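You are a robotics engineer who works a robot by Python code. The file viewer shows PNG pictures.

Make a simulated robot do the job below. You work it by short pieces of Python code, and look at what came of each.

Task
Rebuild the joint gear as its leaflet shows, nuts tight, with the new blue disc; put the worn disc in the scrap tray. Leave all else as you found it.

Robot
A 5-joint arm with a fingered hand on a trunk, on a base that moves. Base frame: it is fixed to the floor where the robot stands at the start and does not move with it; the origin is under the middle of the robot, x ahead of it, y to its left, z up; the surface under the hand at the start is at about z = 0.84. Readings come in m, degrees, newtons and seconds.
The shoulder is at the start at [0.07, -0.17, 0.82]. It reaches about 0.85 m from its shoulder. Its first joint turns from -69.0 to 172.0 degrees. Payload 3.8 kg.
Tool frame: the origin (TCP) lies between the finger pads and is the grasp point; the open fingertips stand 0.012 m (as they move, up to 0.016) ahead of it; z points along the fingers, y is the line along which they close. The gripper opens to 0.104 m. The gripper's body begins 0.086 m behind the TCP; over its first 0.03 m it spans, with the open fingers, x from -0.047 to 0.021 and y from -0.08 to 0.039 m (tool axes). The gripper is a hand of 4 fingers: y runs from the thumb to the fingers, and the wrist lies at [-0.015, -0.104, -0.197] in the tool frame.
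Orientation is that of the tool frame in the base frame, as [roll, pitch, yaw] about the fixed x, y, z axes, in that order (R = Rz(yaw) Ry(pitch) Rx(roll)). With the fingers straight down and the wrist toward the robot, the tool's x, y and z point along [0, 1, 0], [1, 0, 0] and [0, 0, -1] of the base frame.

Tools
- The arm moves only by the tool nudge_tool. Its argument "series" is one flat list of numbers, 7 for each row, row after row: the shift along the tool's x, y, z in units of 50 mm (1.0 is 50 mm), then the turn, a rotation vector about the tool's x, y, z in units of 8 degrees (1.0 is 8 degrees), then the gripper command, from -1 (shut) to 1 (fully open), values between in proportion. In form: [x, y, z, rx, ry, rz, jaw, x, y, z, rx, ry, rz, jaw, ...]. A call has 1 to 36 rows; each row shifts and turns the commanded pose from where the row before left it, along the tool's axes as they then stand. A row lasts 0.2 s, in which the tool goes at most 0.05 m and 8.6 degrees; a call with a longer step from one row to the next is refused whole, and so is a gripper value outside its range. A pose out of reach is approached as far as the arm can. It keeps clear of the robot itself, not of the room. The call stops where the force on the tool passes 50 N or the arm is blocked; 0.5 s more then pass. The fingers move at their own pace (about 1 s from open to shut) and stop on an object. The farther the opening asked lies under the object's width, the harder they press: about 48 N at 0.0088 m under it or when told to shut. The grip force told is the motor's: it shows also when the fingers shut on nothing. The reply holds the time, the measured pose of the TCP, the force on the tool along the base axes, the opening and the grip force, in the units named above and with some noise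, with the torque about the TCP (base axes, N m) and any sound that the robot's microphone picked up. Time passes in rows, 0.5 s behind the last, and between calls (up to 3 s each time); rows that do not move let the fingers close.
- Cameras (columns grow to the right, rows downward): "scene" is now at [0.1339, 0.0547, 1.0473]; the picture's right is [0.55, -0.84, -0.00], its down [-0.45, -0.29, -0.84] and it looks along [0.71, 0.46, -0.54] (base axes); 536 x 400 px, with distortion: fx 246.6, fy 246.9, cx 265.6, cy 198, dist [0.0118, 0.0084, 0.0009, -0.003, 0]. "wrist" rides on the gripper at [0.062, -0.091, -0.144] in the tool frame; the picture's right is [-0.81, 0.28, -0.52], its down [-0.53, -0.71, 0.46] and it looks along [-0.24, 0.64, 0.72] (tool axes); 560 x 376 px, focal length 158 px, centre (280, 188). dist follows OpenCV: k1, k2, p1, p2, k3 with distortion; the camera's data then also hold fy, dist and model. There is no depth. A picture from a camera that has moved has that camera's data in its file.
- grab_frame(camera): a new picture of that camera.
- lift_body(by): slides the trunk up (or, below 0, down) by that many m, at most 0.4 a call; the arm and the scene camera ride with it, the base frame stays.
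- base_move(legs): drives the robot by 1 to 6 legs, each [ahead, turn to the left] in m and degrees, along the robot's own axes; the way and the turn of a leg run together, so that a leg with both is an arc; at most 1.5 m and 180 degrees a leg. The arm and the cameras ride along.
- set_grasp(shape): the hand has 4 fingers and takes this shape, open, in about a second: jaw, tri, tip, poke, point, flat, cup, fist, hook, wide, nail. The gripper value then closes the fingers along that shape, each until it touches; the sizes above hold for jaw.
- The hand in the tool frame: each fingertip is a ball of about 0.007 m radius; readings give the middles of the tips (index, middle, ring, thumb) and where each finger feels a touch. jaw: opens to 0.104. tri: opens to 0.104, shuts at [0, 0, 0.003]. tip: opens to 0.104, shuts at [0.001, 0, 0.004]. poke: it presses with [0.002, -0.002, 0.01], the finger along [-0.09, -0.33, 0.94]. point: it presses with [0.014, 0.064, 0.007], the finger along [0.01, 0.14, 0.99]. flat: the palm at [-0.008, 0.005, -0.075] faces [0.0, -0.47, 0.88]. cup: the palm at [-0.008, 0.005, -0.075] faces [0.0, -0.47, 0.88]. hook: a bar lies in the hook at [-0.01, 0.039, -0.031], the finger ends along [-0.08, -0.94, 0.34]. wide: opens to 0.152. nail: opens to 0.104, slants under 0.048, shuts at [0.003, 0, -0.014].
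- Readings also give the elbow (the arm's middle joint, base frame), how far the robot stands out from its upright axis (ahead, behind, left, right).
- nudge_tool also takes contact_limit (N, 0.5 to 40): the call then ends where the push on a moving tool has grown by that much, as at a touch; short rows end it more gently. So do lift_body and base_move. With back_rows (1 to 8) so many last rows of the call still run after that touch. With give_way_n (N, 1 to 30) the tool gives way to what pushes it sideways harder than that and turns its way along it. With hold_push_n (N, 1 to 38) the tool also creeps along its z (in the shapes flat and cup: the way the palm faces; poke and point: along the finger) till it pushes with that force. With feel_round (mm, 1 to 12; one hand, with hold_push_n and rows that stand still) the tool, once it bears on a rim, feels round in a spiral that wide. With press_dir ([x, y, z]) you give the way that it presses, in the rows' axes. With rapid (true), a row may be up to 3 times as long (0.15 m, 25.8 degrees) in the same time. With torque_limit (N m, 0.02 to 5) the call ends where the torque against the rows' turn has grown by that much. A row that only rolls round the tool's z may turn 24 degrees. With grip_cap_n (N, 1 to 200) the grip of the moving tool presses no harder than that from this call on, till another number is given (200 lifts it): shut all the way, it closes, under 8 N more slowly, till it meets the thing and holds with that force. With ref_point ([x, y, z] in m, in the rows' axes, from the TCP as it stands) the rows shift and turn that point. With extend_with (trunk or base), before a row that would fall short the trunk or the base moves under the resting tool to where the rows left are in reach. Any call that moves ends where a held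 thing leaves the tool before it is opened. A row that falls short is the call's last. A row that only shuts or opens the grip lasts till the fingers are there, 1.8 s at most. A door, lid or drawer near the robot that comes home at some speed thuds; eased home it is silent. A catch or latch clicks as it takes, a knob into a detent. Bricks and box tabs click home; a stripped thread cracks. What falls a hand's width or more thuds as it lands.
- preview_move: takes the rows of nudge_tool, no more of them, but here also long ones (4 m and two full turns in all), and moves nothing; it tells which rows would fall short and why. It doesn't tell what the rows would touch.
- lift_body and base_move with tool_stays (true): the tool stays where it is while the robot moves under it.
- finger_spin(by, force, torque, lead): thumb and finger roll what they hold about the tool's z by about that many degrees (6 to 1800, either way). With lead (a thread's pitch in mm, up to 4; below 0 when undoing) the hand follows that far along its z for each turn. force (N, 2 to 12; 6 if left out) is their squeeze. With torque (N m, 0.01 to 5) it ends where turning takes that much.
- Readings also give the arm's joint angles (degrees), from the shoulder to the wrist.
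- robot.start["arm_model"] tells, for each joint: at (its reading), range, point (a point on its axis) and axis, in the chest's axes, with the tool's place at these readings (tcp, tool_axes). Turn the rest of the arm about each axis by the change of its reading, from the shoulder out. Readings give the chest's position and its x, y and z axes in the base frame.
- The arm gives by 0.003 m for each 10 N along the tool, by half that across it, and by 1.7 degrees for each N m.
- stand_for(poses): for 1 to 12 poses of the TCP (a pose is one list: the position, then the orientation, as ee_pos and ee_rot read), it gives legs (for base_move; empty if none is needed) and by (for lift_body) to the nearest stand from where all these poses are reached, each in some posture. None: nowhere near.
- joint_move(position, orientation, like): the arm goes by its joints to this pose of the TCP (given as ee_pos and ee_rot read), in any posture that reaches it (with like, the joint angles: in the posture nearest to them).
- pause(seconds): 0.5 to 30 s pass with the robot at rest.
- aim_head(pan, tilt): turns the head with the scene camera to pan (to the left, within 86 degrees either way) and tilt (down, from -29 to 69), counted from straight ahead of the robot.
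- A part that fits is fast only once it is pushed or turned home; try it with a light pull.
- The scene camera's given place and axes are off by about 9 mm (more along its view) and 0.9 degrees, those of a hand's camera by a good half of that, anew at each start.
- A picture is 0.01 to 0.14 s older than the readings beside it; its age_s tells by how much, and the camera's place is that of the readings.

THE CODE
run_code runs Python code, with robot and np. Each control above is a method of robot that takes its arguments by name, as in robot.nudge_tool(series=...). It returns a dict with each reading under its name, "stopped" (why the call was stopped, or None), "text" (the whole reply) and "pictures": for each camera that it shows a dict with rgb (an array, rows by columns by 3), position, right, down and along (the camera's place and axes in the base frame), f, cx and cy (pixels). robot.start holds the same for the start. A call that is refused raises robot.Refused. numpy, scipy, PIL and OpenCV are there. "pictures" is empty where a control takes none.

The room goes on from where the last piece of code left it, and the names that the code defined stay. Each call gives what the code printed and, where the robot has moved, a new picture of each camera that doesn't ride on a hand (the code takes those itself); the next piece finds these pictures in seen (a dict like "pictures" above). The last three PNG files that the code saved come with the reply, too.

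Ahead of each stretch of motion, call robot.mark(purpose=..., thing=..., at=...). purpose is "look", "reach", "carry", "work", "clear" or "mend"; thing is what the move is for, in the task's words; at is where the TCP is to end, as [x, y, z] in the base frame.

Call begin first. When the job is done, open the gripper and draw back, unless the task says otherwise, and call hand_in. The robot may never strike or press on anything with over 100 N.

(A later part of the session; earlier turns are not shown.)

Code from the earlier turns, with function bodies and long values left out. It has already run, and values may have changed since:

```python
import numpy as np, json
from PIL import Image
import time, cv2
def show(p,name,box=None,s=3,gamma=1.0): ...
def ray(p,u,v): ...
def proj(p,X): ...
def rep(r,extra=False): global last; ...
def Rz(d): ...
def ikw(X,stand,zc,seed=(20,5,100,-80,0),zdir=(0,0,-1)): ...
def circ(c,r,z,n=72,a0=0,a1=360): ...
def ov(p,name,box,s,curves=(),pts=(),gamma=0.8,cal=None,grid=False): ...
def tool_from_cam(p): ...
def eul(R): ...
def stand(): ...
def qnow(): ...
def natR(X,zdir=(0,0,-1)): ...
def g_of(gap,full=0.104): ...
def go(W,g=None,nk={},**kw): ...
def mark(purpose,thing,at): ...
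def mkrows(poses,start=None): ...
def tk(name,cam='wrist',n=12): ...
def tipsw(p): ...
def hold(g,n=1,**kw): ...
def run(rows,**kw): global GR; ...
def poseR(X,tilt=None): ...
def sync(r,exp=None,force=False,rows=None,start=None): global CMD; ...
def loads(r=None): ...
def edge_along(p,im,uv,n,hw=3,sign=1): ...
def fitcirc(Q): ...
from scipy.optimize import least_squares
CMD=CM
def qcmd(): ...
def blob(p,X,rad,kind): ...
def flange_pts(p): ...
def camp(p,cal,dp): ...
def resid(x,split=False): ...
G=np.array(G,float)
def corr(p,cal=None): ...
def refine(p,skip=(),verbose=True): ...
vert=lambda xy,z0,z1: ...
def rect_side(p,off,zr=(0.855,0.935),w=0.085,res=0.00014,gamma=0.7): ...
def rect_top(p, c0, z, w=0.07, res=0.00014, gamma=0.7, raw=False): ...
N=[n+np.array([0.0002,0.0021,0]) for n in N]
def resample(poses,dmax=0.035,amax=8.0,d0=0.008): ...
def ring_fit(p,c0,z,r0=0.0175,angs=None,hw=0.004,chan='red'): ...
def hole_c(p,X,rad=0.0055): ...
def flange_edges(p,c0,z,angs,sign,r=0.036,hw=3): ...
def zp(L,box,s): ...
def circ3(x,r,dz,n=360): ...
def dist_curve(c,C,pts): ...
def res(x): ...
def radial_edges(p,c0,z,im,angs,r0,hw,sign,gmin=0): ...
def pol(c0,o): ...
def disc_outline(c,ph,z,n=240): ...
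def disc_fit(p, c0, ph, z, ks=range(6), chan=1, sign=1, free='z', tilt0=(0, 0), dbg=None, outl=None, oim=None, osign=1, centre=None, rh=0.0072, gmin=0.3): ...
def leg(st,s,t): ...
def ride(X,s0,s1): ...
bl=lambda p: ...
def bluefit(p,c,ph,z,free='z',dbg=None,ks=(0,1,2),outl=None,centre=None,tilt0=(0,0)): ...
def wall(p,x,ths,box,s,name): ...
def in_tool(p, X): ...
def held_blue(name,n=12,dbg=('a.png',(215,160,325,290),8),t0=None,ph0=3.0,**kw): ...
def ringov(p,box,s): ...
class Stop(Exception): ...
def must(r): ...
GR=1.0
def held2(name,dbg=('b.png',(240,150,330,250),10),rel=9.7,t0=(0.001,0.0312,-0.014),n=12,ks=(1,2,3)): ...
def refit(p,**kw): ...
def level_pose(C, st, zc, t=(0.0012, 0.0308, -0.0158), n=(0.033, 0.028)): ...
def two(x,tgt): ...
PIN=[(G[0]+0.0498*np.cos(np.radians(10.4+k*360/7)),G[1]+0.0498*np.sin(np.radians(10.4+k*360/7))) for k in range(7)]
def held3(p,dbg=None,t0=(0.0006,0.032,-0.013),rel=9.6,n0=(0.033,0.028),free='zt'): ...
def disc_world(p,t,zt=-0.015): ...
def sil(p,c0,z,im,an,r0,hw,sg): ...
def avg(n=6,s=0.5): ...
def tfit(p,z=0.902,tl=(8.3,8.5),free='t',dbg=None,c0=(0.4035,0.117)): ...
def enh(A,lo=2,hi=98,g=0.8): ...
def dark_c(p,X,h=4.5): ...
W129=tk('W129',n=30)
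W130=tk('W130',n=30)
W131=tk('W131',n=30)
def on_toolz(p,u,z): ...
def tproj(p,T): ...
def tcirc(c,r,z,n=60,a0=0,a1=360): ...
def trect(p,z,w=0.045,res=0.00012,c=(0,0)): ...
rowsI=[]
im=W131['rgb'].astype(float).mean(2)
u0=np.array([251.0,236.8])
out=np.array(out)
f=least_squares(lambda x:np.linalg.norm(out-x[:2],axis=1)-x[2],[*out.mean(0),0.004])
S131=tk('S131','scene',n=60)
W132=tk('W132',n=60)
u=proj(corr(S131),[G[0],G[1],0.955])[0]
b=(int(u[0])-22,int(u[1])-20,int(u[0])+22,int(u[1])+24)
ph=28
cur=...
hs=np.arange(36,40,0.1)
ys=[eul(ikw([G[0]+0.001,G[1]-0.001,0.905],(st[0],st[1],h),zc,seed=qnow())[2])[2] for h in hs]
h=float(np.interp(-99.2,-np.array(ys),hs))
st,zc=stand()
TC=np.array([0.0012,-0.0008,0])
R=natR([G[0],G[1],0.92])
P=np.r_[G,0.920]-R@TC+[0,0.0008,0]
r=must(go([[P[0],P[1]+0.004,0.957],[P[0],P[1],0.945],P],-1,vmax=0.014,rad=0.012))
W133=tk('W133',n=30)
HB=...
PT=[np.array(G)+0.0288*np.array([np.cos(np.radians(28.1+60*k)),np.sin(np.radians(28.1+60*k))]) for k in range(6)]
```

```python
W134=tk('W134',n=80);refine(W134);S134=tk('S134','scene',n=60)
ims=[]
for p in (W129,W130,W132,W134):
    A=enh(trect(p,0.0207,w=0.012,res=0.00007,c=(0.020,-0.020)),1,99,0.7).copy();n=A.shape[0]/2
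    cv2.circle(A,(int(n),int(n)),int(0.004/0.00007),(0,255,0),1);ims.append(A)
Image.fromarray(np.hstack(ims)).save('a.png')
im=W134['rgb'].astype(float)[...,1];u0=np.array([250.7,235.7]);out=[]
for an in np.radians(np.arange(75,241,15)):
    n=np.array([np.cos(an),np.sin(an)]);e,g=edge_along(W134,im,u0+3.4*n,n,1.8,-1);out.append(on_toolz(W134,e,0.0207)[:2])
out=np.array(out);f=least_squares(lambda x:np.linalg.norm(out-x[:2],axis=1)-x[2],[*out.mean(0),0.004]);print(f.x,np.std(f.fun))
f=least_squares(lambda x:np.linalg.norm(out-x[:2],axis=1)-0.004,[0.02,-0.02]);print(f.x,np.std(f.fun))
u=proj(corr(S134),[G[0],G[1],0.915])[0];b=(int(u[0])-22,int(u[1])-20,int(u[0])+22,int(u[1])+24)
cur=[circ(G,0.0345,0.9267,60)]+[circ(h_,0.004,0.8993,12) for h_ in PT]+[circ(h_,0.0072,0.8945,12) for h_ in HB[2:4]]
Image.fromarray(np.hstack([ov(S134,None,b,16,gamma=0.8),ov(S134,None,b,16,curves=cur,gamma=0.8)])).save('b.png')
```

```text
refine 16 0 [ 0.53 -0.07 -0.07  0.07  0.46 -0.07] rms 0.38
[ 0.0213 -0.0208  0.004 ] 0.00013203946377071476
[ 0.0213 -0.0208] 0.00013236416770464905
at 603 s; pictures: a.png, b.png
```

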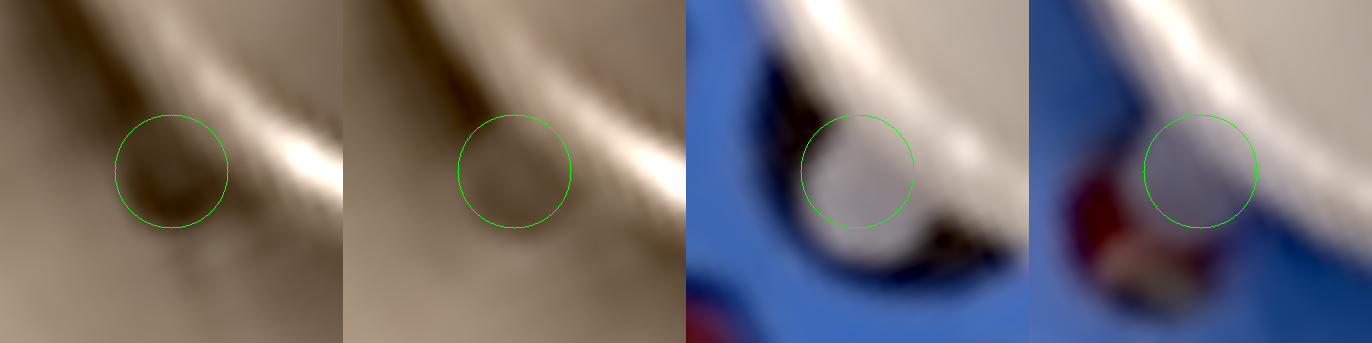

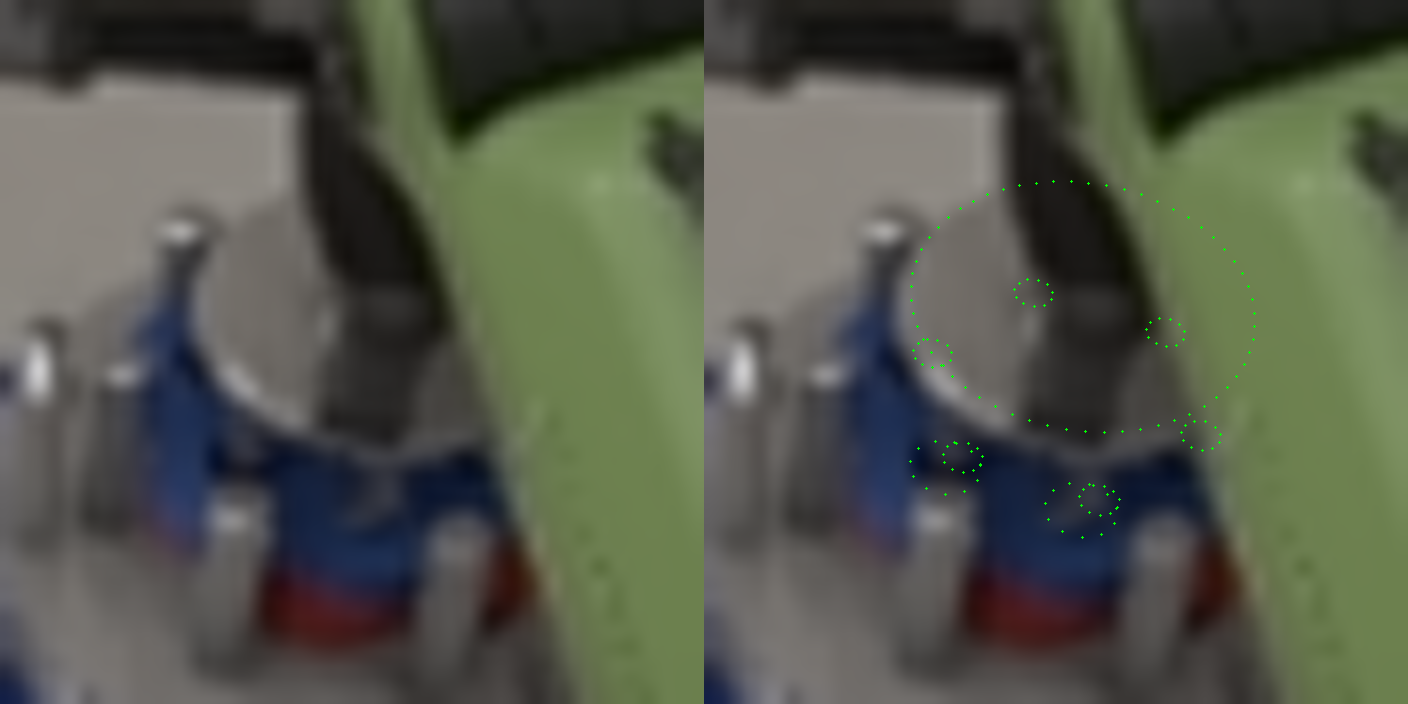

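```python
TE=np.array([0.001,-0.0006,0.0207])
def carr_pose(xy,zend,tilt):
    P=np.array([xy[0],xy[1],zend+0.0207])
    for i in range(3):
        R=poseR(P,tilt);P=np.array([xy[0],xy[1],zend])-R@TE
    return P,R
for ty in (0,-1,-2): P,R=carr_pose(G,0.885,[0,ty]);print(ty,P,eul(R))
OFF=np.array([-0.0004,-0.0003]);G2=np.array(G)+OFF
seq=[(G2+[0.0002,0.0009],0.8985,[0,-1]),(G2+[0.0002,0.0009],0.897,[0,-2])]+[(G2+[0.0002,0.0009],z,[0,-2]) for z in (0.895,0.893,0.891,0.889)]
rows=mkrows([(*carr_pose(*s),-1) for s in seq]);TILT=[0,-2]
r=run(rows,contact_limit=2.5);loads()
W135=tk('W135',n=30);refine(W135)
ov(W135,'a.png',(225,170,305,275),11,curves=[circ(h_,0.0072,0.8945,30) for h_ in HB[1:4]]+[circ(h_,0.004,0.8945,20) for h_ in PT[1:4]],gamma=0.7)
```

```text
0 [0.4032 0.1133 0.9057] [180.      -0.      99.0157]
-1 [0.4032 0.1137 0.9057] [-179.974     0.9997  100.5719]
-2 [0.4031 0.1141 0.9057] [-179.8966    1.9973  102.1158]
t 604.4 pos [0.4024, 0.1147, 0.91] rot [-179.9, 2.0, 102.0] F [0.7, -0.6, -0.9] M [-0.03, -0.03, -0.01] gap 0.018 grip 7.8 stopped: None
    touch: [[0.0025, 0.0102, -0.0115], -, -, [0.0036, -0.0137, -0.0136]]
    joint angles: [26.5, 17.0, 0.0, 87.9, 0.0, -81.3, 22.6]
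    joints allow a turn about the tool's z of: [0.0, 0.0]
    chest position: [-0.2716, -0.0116, 1.2944]
    meas [0.4027 0.1149 0.9101] [-179.91    1.92  102.02] | cmd [0.4029 0.1147 0.9097] [-179.9    2.   102.1] kept 
    tips [[0.0031, 0.0154, -0.0134], [-0.0086, -0.0028, -0.0587], [-0.0248, -0.0047, -0.0664], [0.0039, -0.0192, -0.015]]
    tool F [-0.7   0.56  0.92] tool M [-0.023 -0.036  0.011]
   refine 15 0 [ 0.58 -0.11 -0.31  0.05  0.33 -0.05] rms 0.38
at 604 s; pictures: scene, a.png
```

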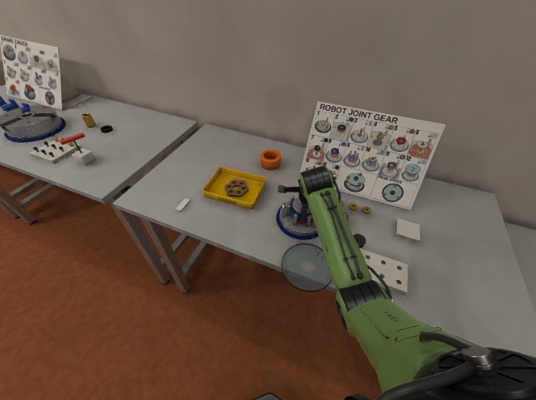

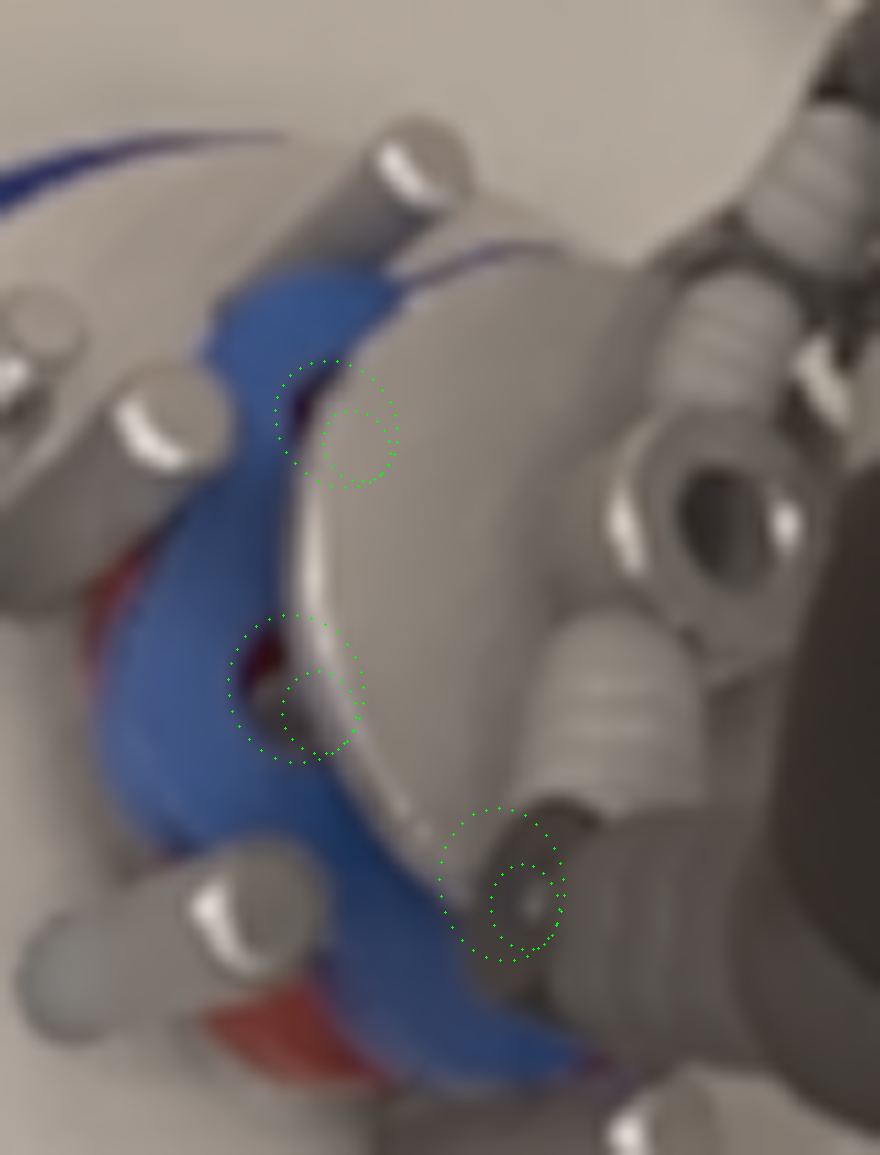

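```python
seq=[(G2+[0.0,0.0002],0.887,[0,-2]),(G2+[0.0,-0.0003],0.885,[0,-2])]+[(G2+[0.0,-0.0003],z,[0,-2]) for z in (0.883,0.8815,0.880,0.8785,0.877)]
rows=mkrows([(*carr_pose(*s),-1) for s in seq])
r=run(rows,contact_limit=2.5);loads();r,T=avg(2)
W136=tk('W136',n=20);refine(W136)
ov(W136,'a.png',(215,150,325,285),8,curves=[disc_outline((0.4028,0.1174),27.9,0.8945)],gamma=0.7)
```

```text
t 606.9 pos [0.4026, 0.1134, 0.8972] rot [-179.9, 1.9, 102.3] F [0.7, -0.4, -1.2] M [0.02, 0.02, 0.0] gap 0.018 grip 8.1 stopped: None
    touch: [[0.0022, 0.0107, -0.0109], -, -, [0.0031, -0.0134, -0.0124]]
    joint angles: [25.7, 16.8, 0.0, 86.7, 0.0, -79.3, 22.5]
    joints allow a turn about the tool's z of: [0.0, 0.0]
    chest position: [-0.2718, -0.0116, 1.2944]
    meas [0.4028 0.1141 0.8982] [-179.92    1.9   102.3 ] | cmd [0.4027 0.1135 0.8977] [-179.9     2.    102.33] kept 
    tips [[0.0031, 0.0154, -0.0134], [-0.0086, -0.0028, -0.0587], [-0.0248, -0.0047, -0.0664], [0.0039, -0.0192, -0.015]]
    tool F [-0.5   0.6   1.22] tool M [ 0.015  0.024 -0.001]
F [-0.11  0.01 -1.32] toolF [ 0.08 -0.1   1.32] toolM [-0.014  0.017 -0.005] pos [0.4027 0.1136 0.8972]
   refine 17 0 [-0.39  0.05 -0.75 -0.16 -1.04  0.06] rms 1.86
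at 608 s; pictures: scene, a.png
```

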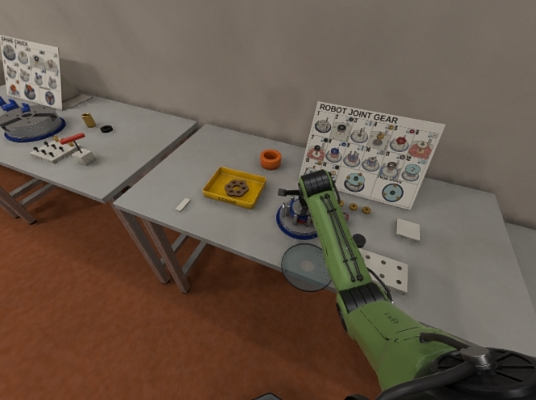

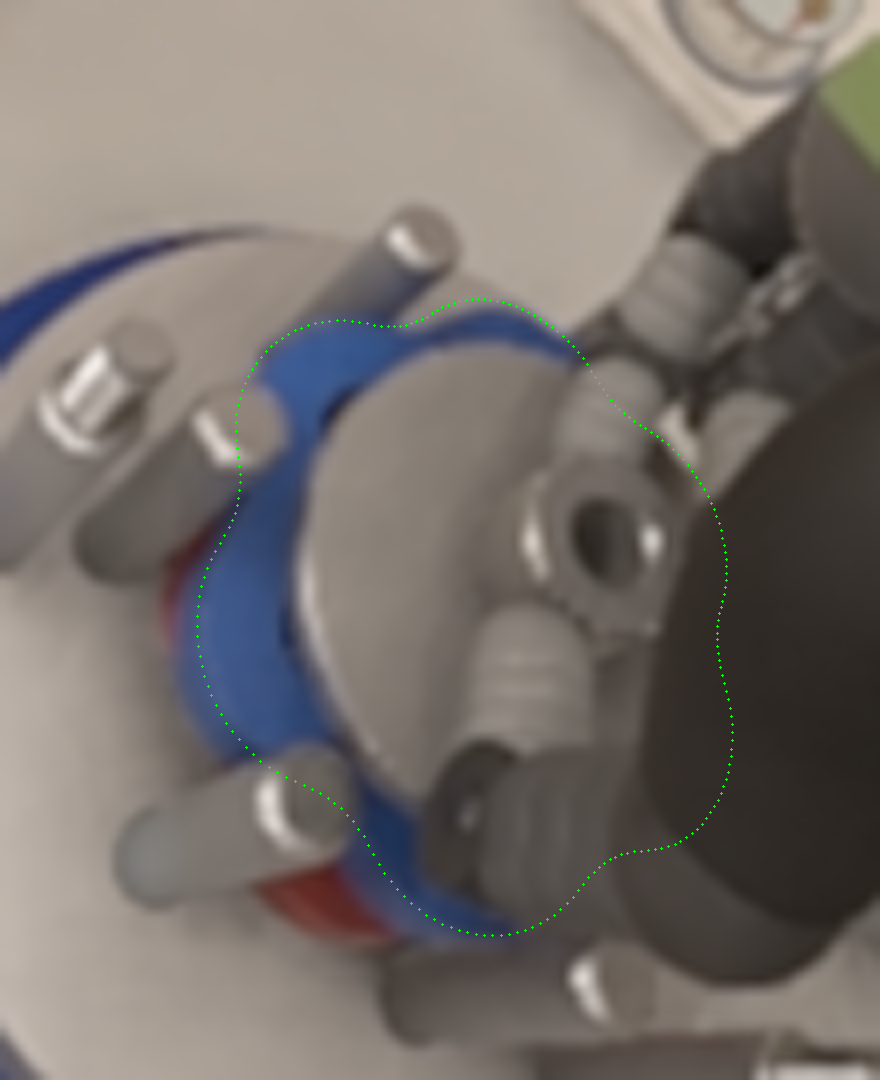

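```python
seq=[(G2+[0.0001,0.0000],z,[0,t]) for z,t in ((0.876,-1.7),(0.875,-1.4),(0.874,-1.2),(0.873,-1.2),(0.872,-1.2))];TILT=[0,-1.2]
r=run(mkrows([(*carr_pose(*s),-1) for s in seq]),contact_limit=3);loads();r,T=avg(2);print(T)
```

```text
t 609.5 pos [0.4024, 0.1167, 0.8988] rot [179.9, 1.1, 101.5] F [-1.8, 3.3, 1.5] M [-0.05, 0.0, -0.01] gap 0.0151 grip 7.3 stopped: stopped in row 5: the force on the tool changed by as much as was asked; the commanded pose now lies on the row's line, as far along as the tool got
    touch: [[-0.0006, 0.0106, -0.0078], -, -, [0.001, -0.0104, -0.008]]
    joint angles: [25.6, 16.8, 0.0, 86.7, 0.0, -79.0, 23.8]
    joints allow a turn about the tool's z of: [0.0, 0.0]
    chest position: [-0.273, -0.0111, 1.2947]
    stopped in row 5: the force on the tool changed by as much as was asked; the commanded pose now lies on the row's line, as far along as the tool got
    meas [0.4025 0.1166 0.8986] [179.91   1.14 101.44] | cmd [0.4026 0.1137 0.8968] [-179.96    1.17  101.29] read 
    tips [[0.0037, 0.0139, -0.0145], [-0.0086, -0.0028, -0.0587], [-0.0248, -0.0047, -0.0664], [0.0031, -0.017, -0.0153]]
    tool F [ 3.56 -1.12 -1.57] tool M [ 0.01  -0.049  0.01 ]
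F [-1.33  4.44  2.42] toolF [ 4.56 -0.43 -2.52] toolM [ 0.038 -0.038  0.009] pos [0.4024 0.1167 0.8989]
[[[-0.0014, 0.0098, -0.0079], None, None, [0.0013, -0.0104, -0.0081]], [[-0.0007, 0.0086, -0.0067], None, None, [0.0008, -0.0098, -0.0075]]]
at 611 s; pictures: scene
```

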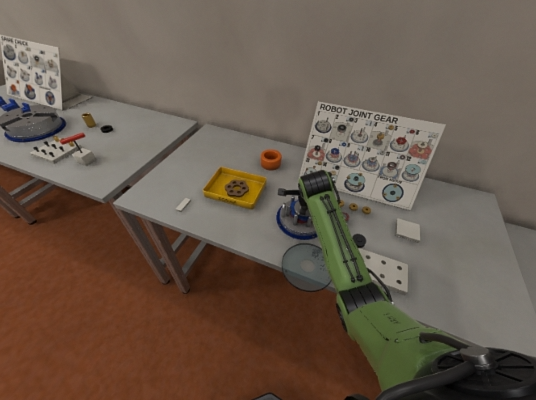

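```python
W137=tk('W137',n=20);refine(W137);S137=tk('S137','scene',n=30)
ov(W137,'a.png',(215,140,345,300),7,curves=[disc_outline((0.4028,0.1174),27.9,0.8945),circ(G,0.0345,0.902),circ(G,0.0125,0.918,40)]+[circ(p_,0.006,0.911,24) for p_ in PIN],gamma=0.6)
u=proj(corr(S137),[G[0],G[1],0.915])[0];b=(int(u[0])-32,int(u[1])-35,int(u[0])+32,int(u[1])+29)
ov(S137,'b.png',b,14,gamma=0.7)
a,R=tool_from_cam(W137)
for nm,X in [('pin%d'%k,[*PIN[k],0.911]) for k in range(7)]+[('stud%d'%k,[*N[k][:2],0.9285]) for k in range(3)]: print(nm,np.round(R.T@(np.array(X)-a),4))
print(r['text'])
```

```text
refine 17 0 [-0.61 -0.03 -0.3  -0.11 -0.85  0.14] rms 0.53
pin0 [-0.0031  0.049  -0.0128]
pin1 [ 0.0362  0.0309 -0.0136]
pin2 [ 0.0465 -0.0111 -0.0139]
pin3 [ 0.0201 -0.0453 -0.0134]
pin4 [-0.0231 -0.046  -0.0125]
pin5 [-0.0506 -0.0127 -0.0119]
pin6 [-0.0417  0.0296 -0.012 ]
stud0 [-0.0185  0.0641 -0.03  ]
stud1 [ 0.0617 -0.0195 -0.0317]
stud2 [-0.0508 -0.0472 -0.0294]
clock: 610.6
ee_pos: [0.4024, 0.1167, 0.8989]
ee_rot: [179.9, 1.1, 101.5]
wrist_force: [-1.5, 4.3, 2.8]
mean force: [-1.59, 4.62, 2.23]
moment: [-0.04, 0.0, -0.01]
finger_gap: 0.0138
grasp_force: 7.5
shape: nail
fingertips: [[0.0037, 0.0139, -0.0145], [-0.0086, -0.0028, -0.0587], [-0.0248, -0.0047, -0.0664], [0.0043, -0.0162, -0.0144]]
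touch: [[-0.0007, 0.0086, -0.0067], -, -, [0.0008, -0.0098, -0.0075]]
joint angles: [25.6, 16.8, 0.0, 86.8, 0.0, -79.1, 23.8]
elbow: [0.0832, -0.0752, 1.0143]
trunk travel left (down, up): [-0.746, 0.194]
robot x, y, heading: [-0.2718, -0.0144, 38.2]
stands out: [0.664, 0.272, 0.309, 0.371]
chest position: [-0.2729, -0.0111, 1.2947]
chest axes: [[0.7846, 0.62, -0.0001], [-0.62, 0.7846, -0.0008], [-0.0004, 0.0007, 1.0]]
head pan, tilt: [-18.0, 45.1]
at 611 s; pictures: a.png, b.png
```

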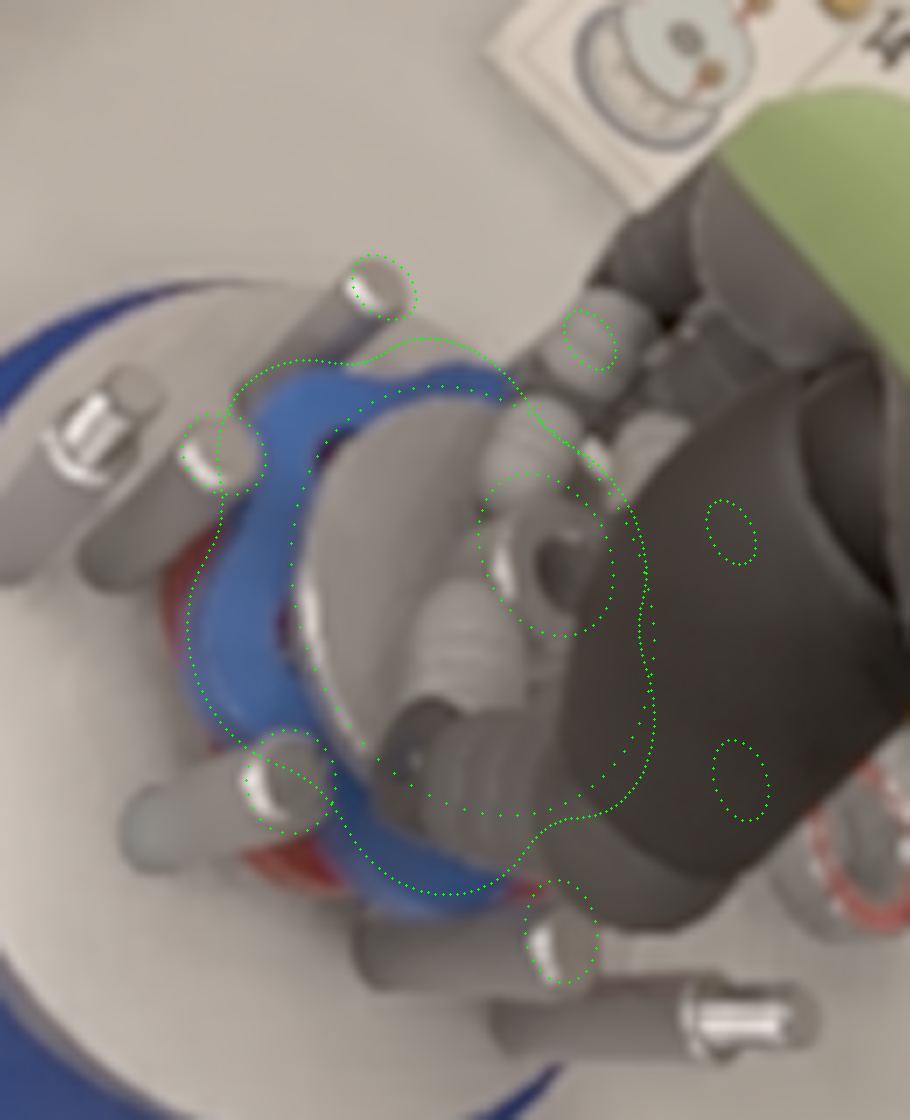

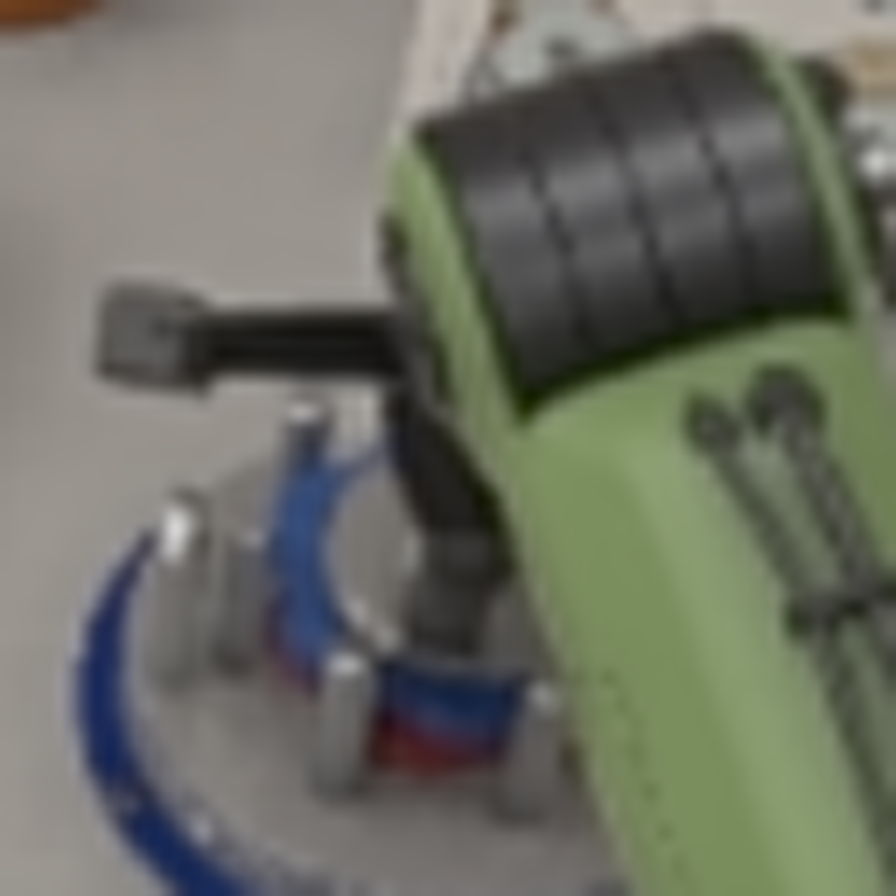

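```python
mark('clear','carrier',[0.425,0.04,0.96])
r=hold(g_of(0.033),1);loads()
W138=tk('W138',n=12);refine(W138)
ov(W138,'a.png',(215,140,345,300),7,curves=[disc_outline((0.4028,0.1174),27.9,0.8945),circ(G,0.0345,0.902),circ(G,0.0125,0.918,40)]+[circ(p_,0.006,0.911,24) for p_ in PIN],gamma=0.6)
```

```text
t 612.5 pos [0.4033, 0.1144, 0.8982] rot [180.0, 1.1, 101.5] F [1.5, -0.4, -0.1] M [-0.02, 0.02, -0.01] gap 0.0323 grip 0.1 stopped: None
    mean force: [-0.43, 1.3, 0.36]
    joint angles: [25.6, 16.8, 0.0, 86.8, 0.0, -79.1, 23.8]
    joints allow a turn about the tool's z of: [0.0, 0.0]
    chest position: [-0.2724, -0.0127, 1.2935]
    meas [0.4027 0.1145 0.8983] [179.97   1.09 101.4 ] | cmd [0.4026 0.1137 0.8968] [-179.96    1.17  101.29] kept 
    tips [[0.0021, 0.0232, -0.0129], [-0.0094, -0.0047, -0.048], [-0.0247, -0.007, -0.0557], [0.0022, -0.024, -0.015]]
    tool F [ 1.35 -0.17 -0.39] tool M [ 0.024 -0.016  0.01 ]
   refine 17 1 [ 0.18  0.52 -0.63 -0.84  0.2  -0.43] rms 0.47
at 612 s; pictures: scene, a.png
```

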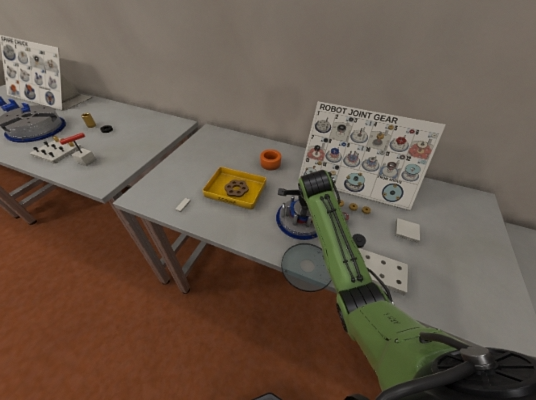

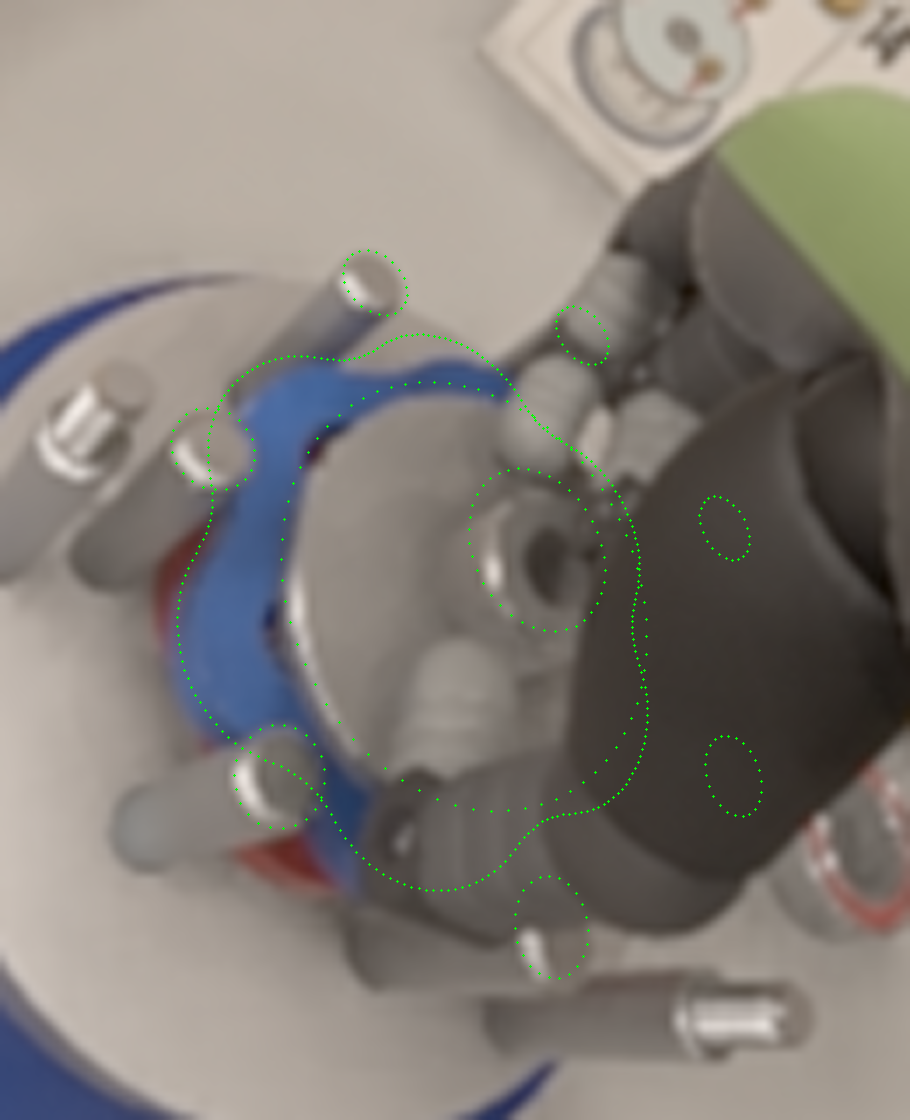

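```python
st,zc=stand()
X=np.array([0.49,0.05,0.945])
for i in range(5):
    R=natR(X);cam=X+R@np.array([0.062,-0.091,-0.144]);X[:2]+=np.array(G)-cam[:2]
print(X,eul(R))
mark('look','carrier and cams of the joint gear',X)
p0=CMD[0]
r=must(go([[p0[0],p0[1],0.947],X],GR,tilt=[0,0],vmax=0.025,rad=0.015))
W139=tk('W139',n=40);refine(W139);print(corr(W139)['position'])
A=rect_top(W139,G,0.8945,w=0.062,res=0.000125,gamma=0.6).copy()
f2=lambda P:(int(round(496-(P[1]-G[1])/0.000125)),int(round(496-(P[0]-G[0])/0.000125)))
for P in disc_outline((0.4028,0.1174),27.9,0.8945): cv2.circle(A,f2(P),1,(0,255,0),-1)
cv2.circle(A,(496,496),40,(0,255,0),1)
Image.fromarray(A).save('a.png');show(W139,'b.png',s=2.5,gamma=0.8)
```

```text
[0.4847 0.041  0.945 ] [180.      -0.      82.6101]
t 614.5 pos [0.4848, 0.0425, 0.9452] rot [-179.9, -0.2, 82.5] F [-0.1, -0.7, -0.2] M [0.02, -0.01, 0.03] gap 0.0323 grip 0.1 stopped: None
    joint angles: [36.0, 25.7, 0.0, 74.3, 0.0, -81.9, 35.9]
    joints allow a turn about the tool's z of: [0.0, 0.0]
    chest position: [-0.2724, -0.0128, 1.2935]
    meas [0.4849 0.0423 0.9452] [-179.88   -0.13   82.47] | cmd [0.4847 0.041  0.945 ] [180.   -0.   82.6] kept 
    tips [[0.0021, 0.0232, -0.0129], [-0.0097, -0.0042, -0.047], [-0.0254, -0.0068, -0.056], [0.0022, -0.024, -0.015]]
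   refine 14 0 [-0.37 -0.85 -0.65  0.83 -0.5  -0.  ] rms 0.58
[0.4061 0.1185 1.0931]
at 614 s; pictures: scene, a.png, b.png
```

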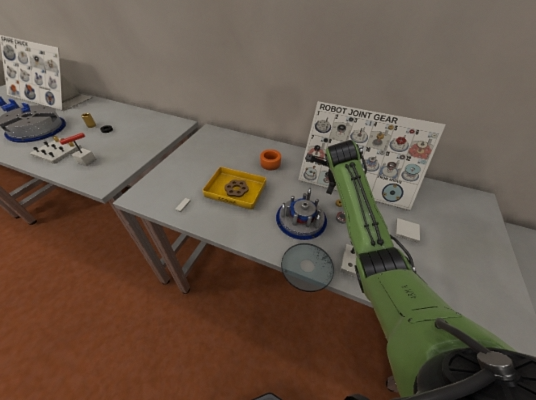

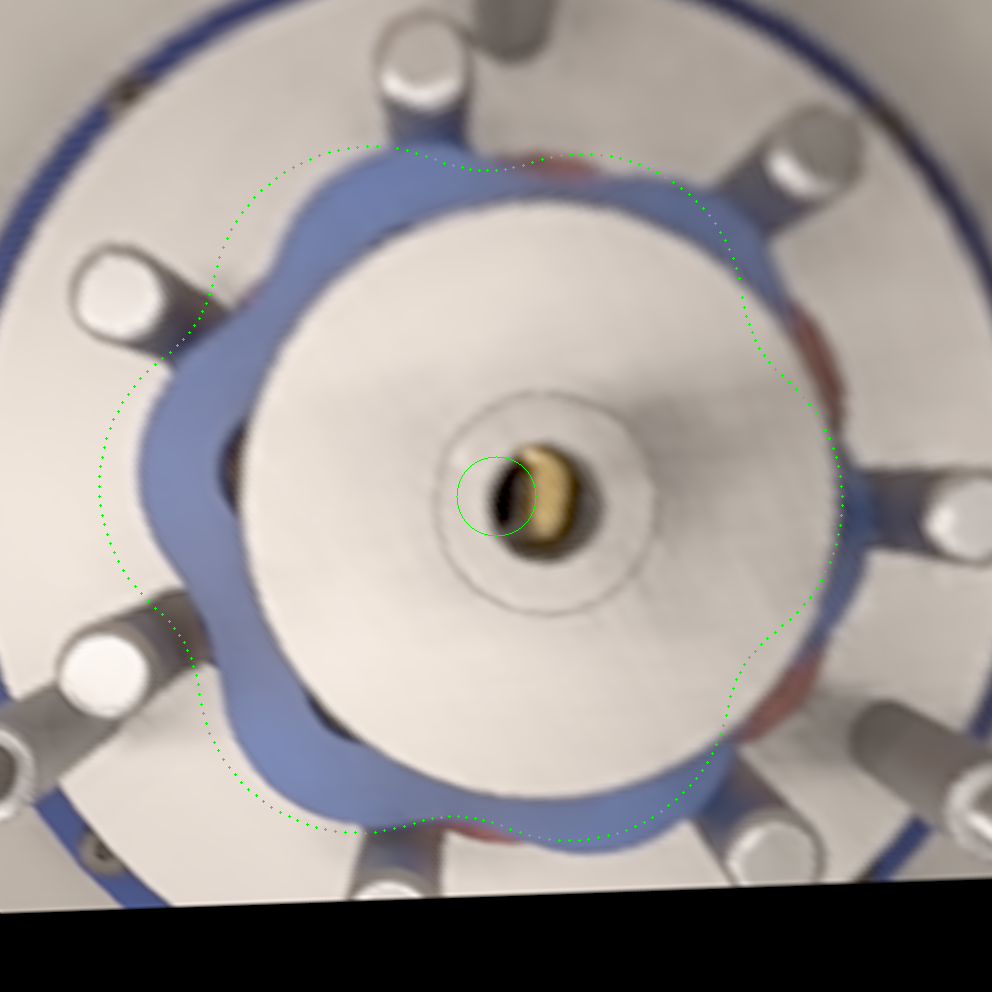

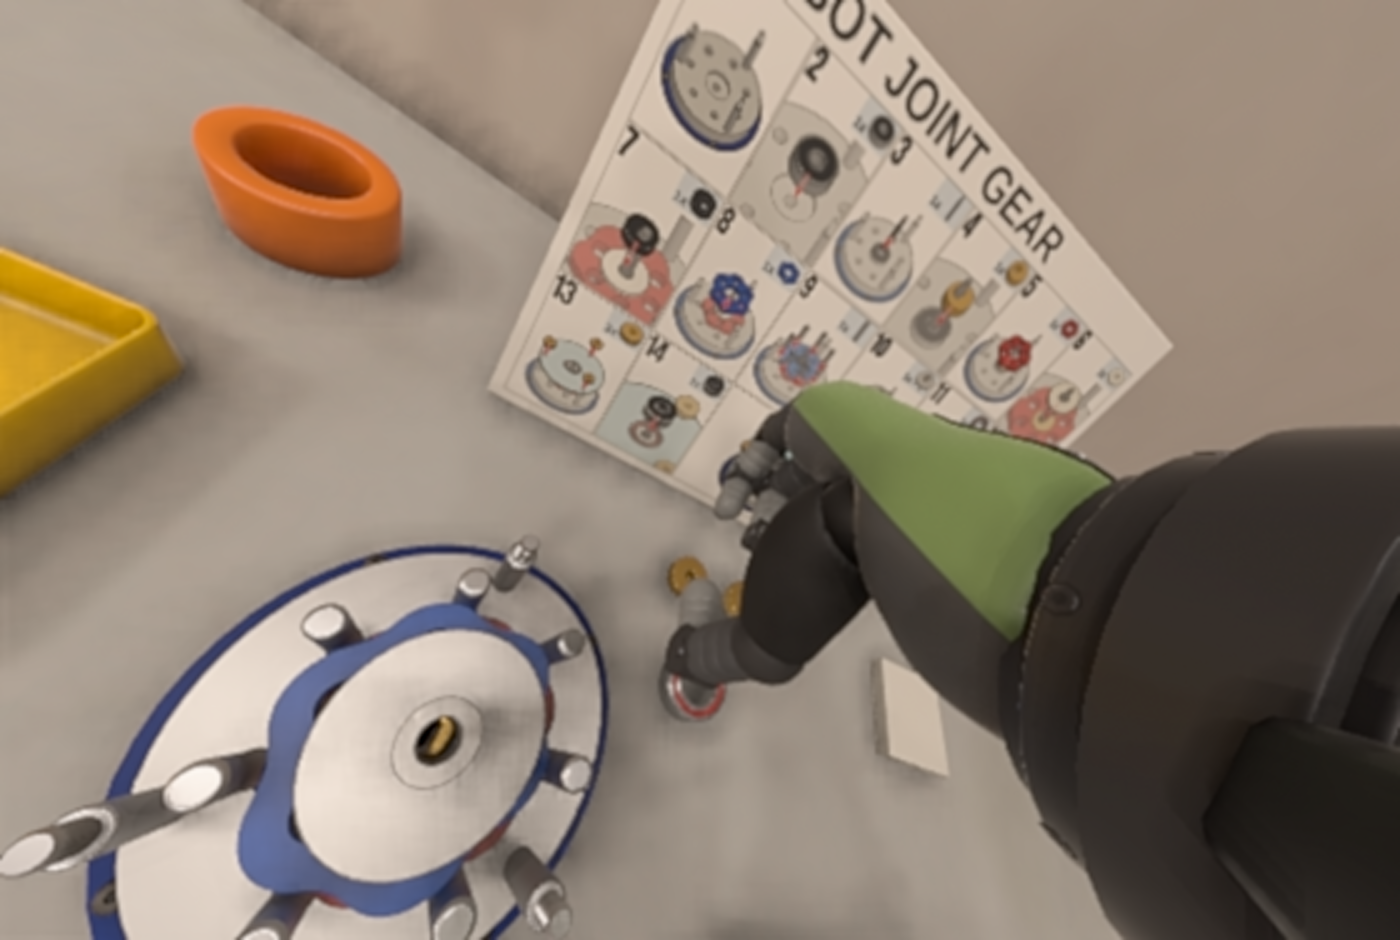

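```python
def out_fit(p,c,ph,z,im,sign,angs,hw=4):
    x=np.array([c[0],c[1],ph]);cc=corr(p);O=disc_outline((0,0),0,0,721)[:,:2]
    idx=[int(round(((A_-ph)%360)*2))%720 for A_ in angs];L=O[idx];Tt=np.array([O[(i+2)%720]-O[i-2] for i in idx]);Tt/=np.linalg.norm(Tt,axis=1)[:,None];Nn=np.c_[Tt[:,1],-Tt[:,0]]
    w=lambda x,L:np.c_[x[:2]+L@Rz(x[2])[:2,:2].T,np.full(len(L),z)]
    for it in range(5):
        u=proj(cc,w(x,L));t=proj(cc,w(x,L+0.0003*Tt))-u;n=np.c_[-t[:,1],t[:,0]];n/=np.linalg.norm(n,axis=1)[:,None];n*=np.sign(((proj(cc,w(x,L+0.0003*Nn))-u)*n).sum(1))[:,None]
        Eg=[edge_along(p,im,u[i],n[i],hw if it<2 else 2,sign) for i in range(len(L))];E=np.array([e[0] for e in Eg]);g=np.array([e[1] for e in Eg]);ok=g>0.4*np.percentile(g,75)
        f=least_squares(lambda y:((proj(cc,w(y,L))-E)*n).sum(1)[ok]/0.3,x,loss='soft_l1',x_scale=[.001,.001,1]);x=f.x
    return np.round(x,4),round(float(np.std(f.fun)*0.3),2),int(ok.sum())
def stack(p,name,blue0=(0.4025,0.1135,25),car0=None,red0=(0.4022,0.110,56)):
    a=p['rgb'].astype(float);b=out_fit(p,blue0[:2],blue0[2],0.8945,a[...,2]-a[...,0],-1,np.arange(0,360,3));print('blue',b)
    rd=out_fit(p,red0[:2],red0[2],0.881,a[...,0]-a[...,1],-1,np.concatenate([red0[2]+k*60+np.arange(-9,10,2) for k in (2,3,4,5)]),hw=3);print('red',rd)
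    c0=np.array(car0 if car0 is not None else G)
    for it in range(3):
        o=radial_edges(p,c0,0.902,a[...,0],np.arange(0,360,6),0.0355,0.005 if it==0 else 0.002,-1);Q=np.c_[c0[0]+o[:,1]*np.cos(np.radians(o[:,0])),c0[1]+o[:,1]*np.sin(np.radians(o[:,0]))];fc=fitcirc(Q);c0=fc[0][:2]
    print('carrier',fc)
    u=proj(corr(p),[G[0],G[1],0.89])[0];box=(max(0,int(u[0])-85),int(u[1])-70,int(u[0])+75,min(376,int(u[1])+80))
    ov(p,name,box,6,curves=[disc_outline(b[0][:2],b[0][2],0.8945),disc_outline(rd[0][:2],rd[0][2],0.881,120),circ(c0,fc[0][2],0.902)]+[circ(p_,0.006,0.911,24) for p_ in PIN],gamma=0.7)
    return b[0],rd[0],fc[0]
_=stack(W139,'a.png',car0=(0.402,0.1093))
def hole_view(p,z=0.8953,w=0.014,res=0.00004):
    A=rect_top(p,G,z,w=w,res=res,gamma=0.55).copy();n=int(w/res);cv2.circle(A,(n,n),int(0.005/res),(0,255,0),1);cv2.circle(A,(n,n),2,(0,255,0),1);return A
Image.fromarray(hole_view(W139)).save('b.png')
```

```text
blue (array([ 0.4021,  0.113 , 22.4747]), 0.41, 101)
red (array([ 0.402 ,  0.1108, 60.1146]), 0.33, 23)
carrier (array([0.4021, 0.1092, 0.0356]), np.float64(0.00010801465777133061))
at 614 s; pictures: a.png, b.png
```

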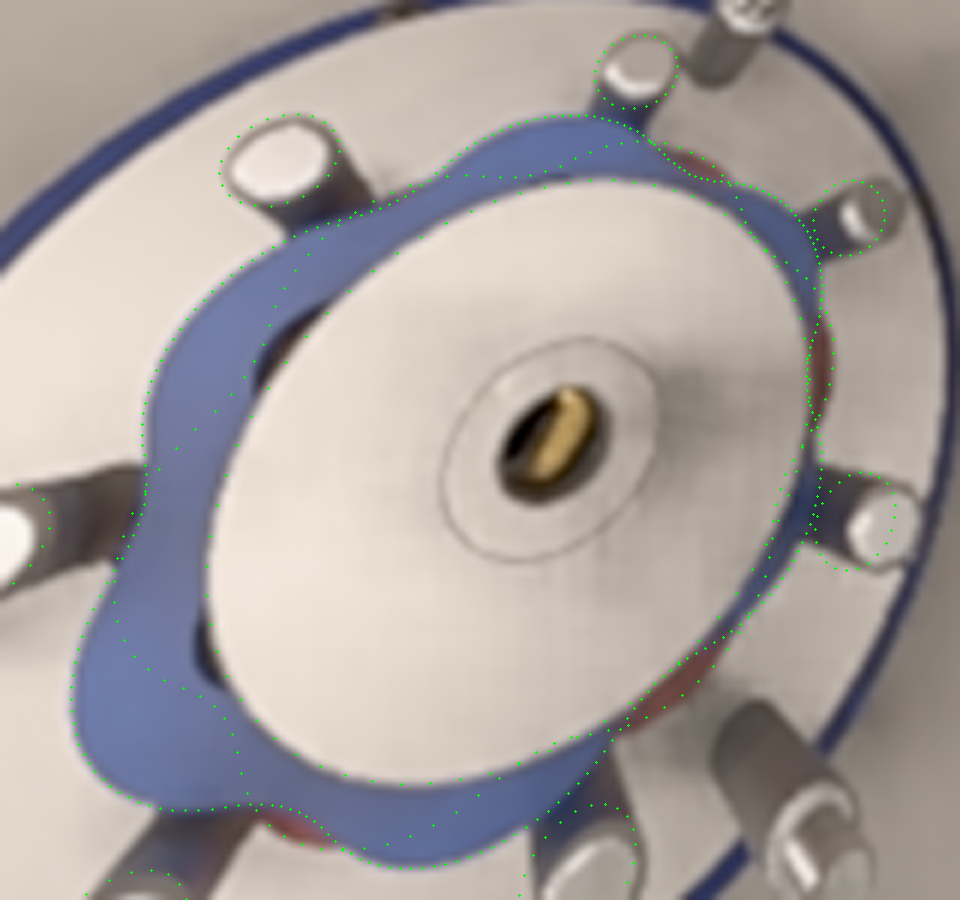

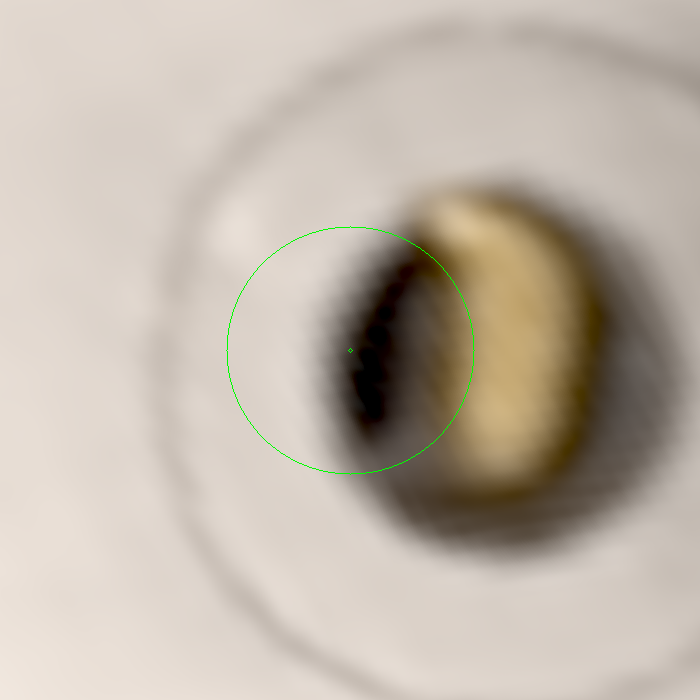

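```python
P0=np.array([0.4076,0.1544]);P1=np.array([0.4042,0.1590])
mark('mend','new blue disc and carrier',[0.372,0.148,0.905])
r=rep(robot.set_grasp(shape='tip'));GR=1.0
def tcp_for(P,t,z):
    X=np.array([P[0]-0.035,P[1],z])
    for i in range(4): R=natR(X);X[:2]=P-(R@np.array(t))[:2]
    return X
X=tcp_for(P0,(0.001,0.036,0.01),0.925);print(X,eul(natR(X)))
r=must(go([[0.45,0.07,0.952],[X[0]+0.004,X[1]-0.004,0.95],X],g_of(0.058),vmax=0.03,rad=0.015,gfrac=(0,0.5)))
W140=tk('W140',n=20);refine(W140);T=tipsw(W140);print(np.round(T,4))
ov(W140,'a.png',(215,130,365,310),6,curves=[disc_outline((0.4021,0.113),22.5,0.8945)]+[circ(p_,0.006,0.911,24) for p_ in PIN],pts=[np.r_[P0,0.8945],T[0],T[3]],gamma=0.7)
```

```text
t 615.4 pos [0.4849, 0.0423, 0.945] rot [-179.9, -0.1, 82.5] F [-0.3, 0.5, -0.6] M [0.01, 0.03, 0.04] gap 0.0932 grip 0.1 stopped: None
    joint angles: [36.0, 25.8, 0.0, 74.3, 0.0, -81.9, 35.9]
    chest position: [-0.2723, -0.0128, 1.2935]
[0.3732 0.1436 0.925 ] [-180.       -0.      105.8212]
t 617.5 pos [0.3732, 0.1427, 0.9238] rot [179.9, 0.0, 106.0] F [-0.5, 0.3, 0.8] M [-0.01, -0.02, -0.05] gap 0.0579 grip 0.0 stopped: None
    joint angles: [25.6, 13.5, 0.0, 93.8, 0.0, -84.7, 20.4]
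    joints allow a turn about the tool's z of: [0.0, 0.0]
    chest position: [-0.2725, -0.0128, 1.2935]
    meas [0.3734 0.1436 0.9247] [179.9   -0.01 105.92] | cmd [0.3732 0.1436 0.925 ] [-180.     -0.    105.82] kept 
    tips [[0.0002, 0.0359, 0.0037], [-0.0097, -0.0042, -0.047], [-0.0254, -0.0068, -0.056], [0.0003, -0.0368, 0.003]]
   refine 17 1 [-0.36 -0.23 -0.23  0.28 -0.46  0.35] rms 0.42
[[0.4082 0.1542 0.9217]
 [0.3722 0.1336 0.9723]
 [0.374  0.1178 0.9813]
 [0.3382 0.1344 0.9223]]
at 617 s; pictures: scene, a.png
```

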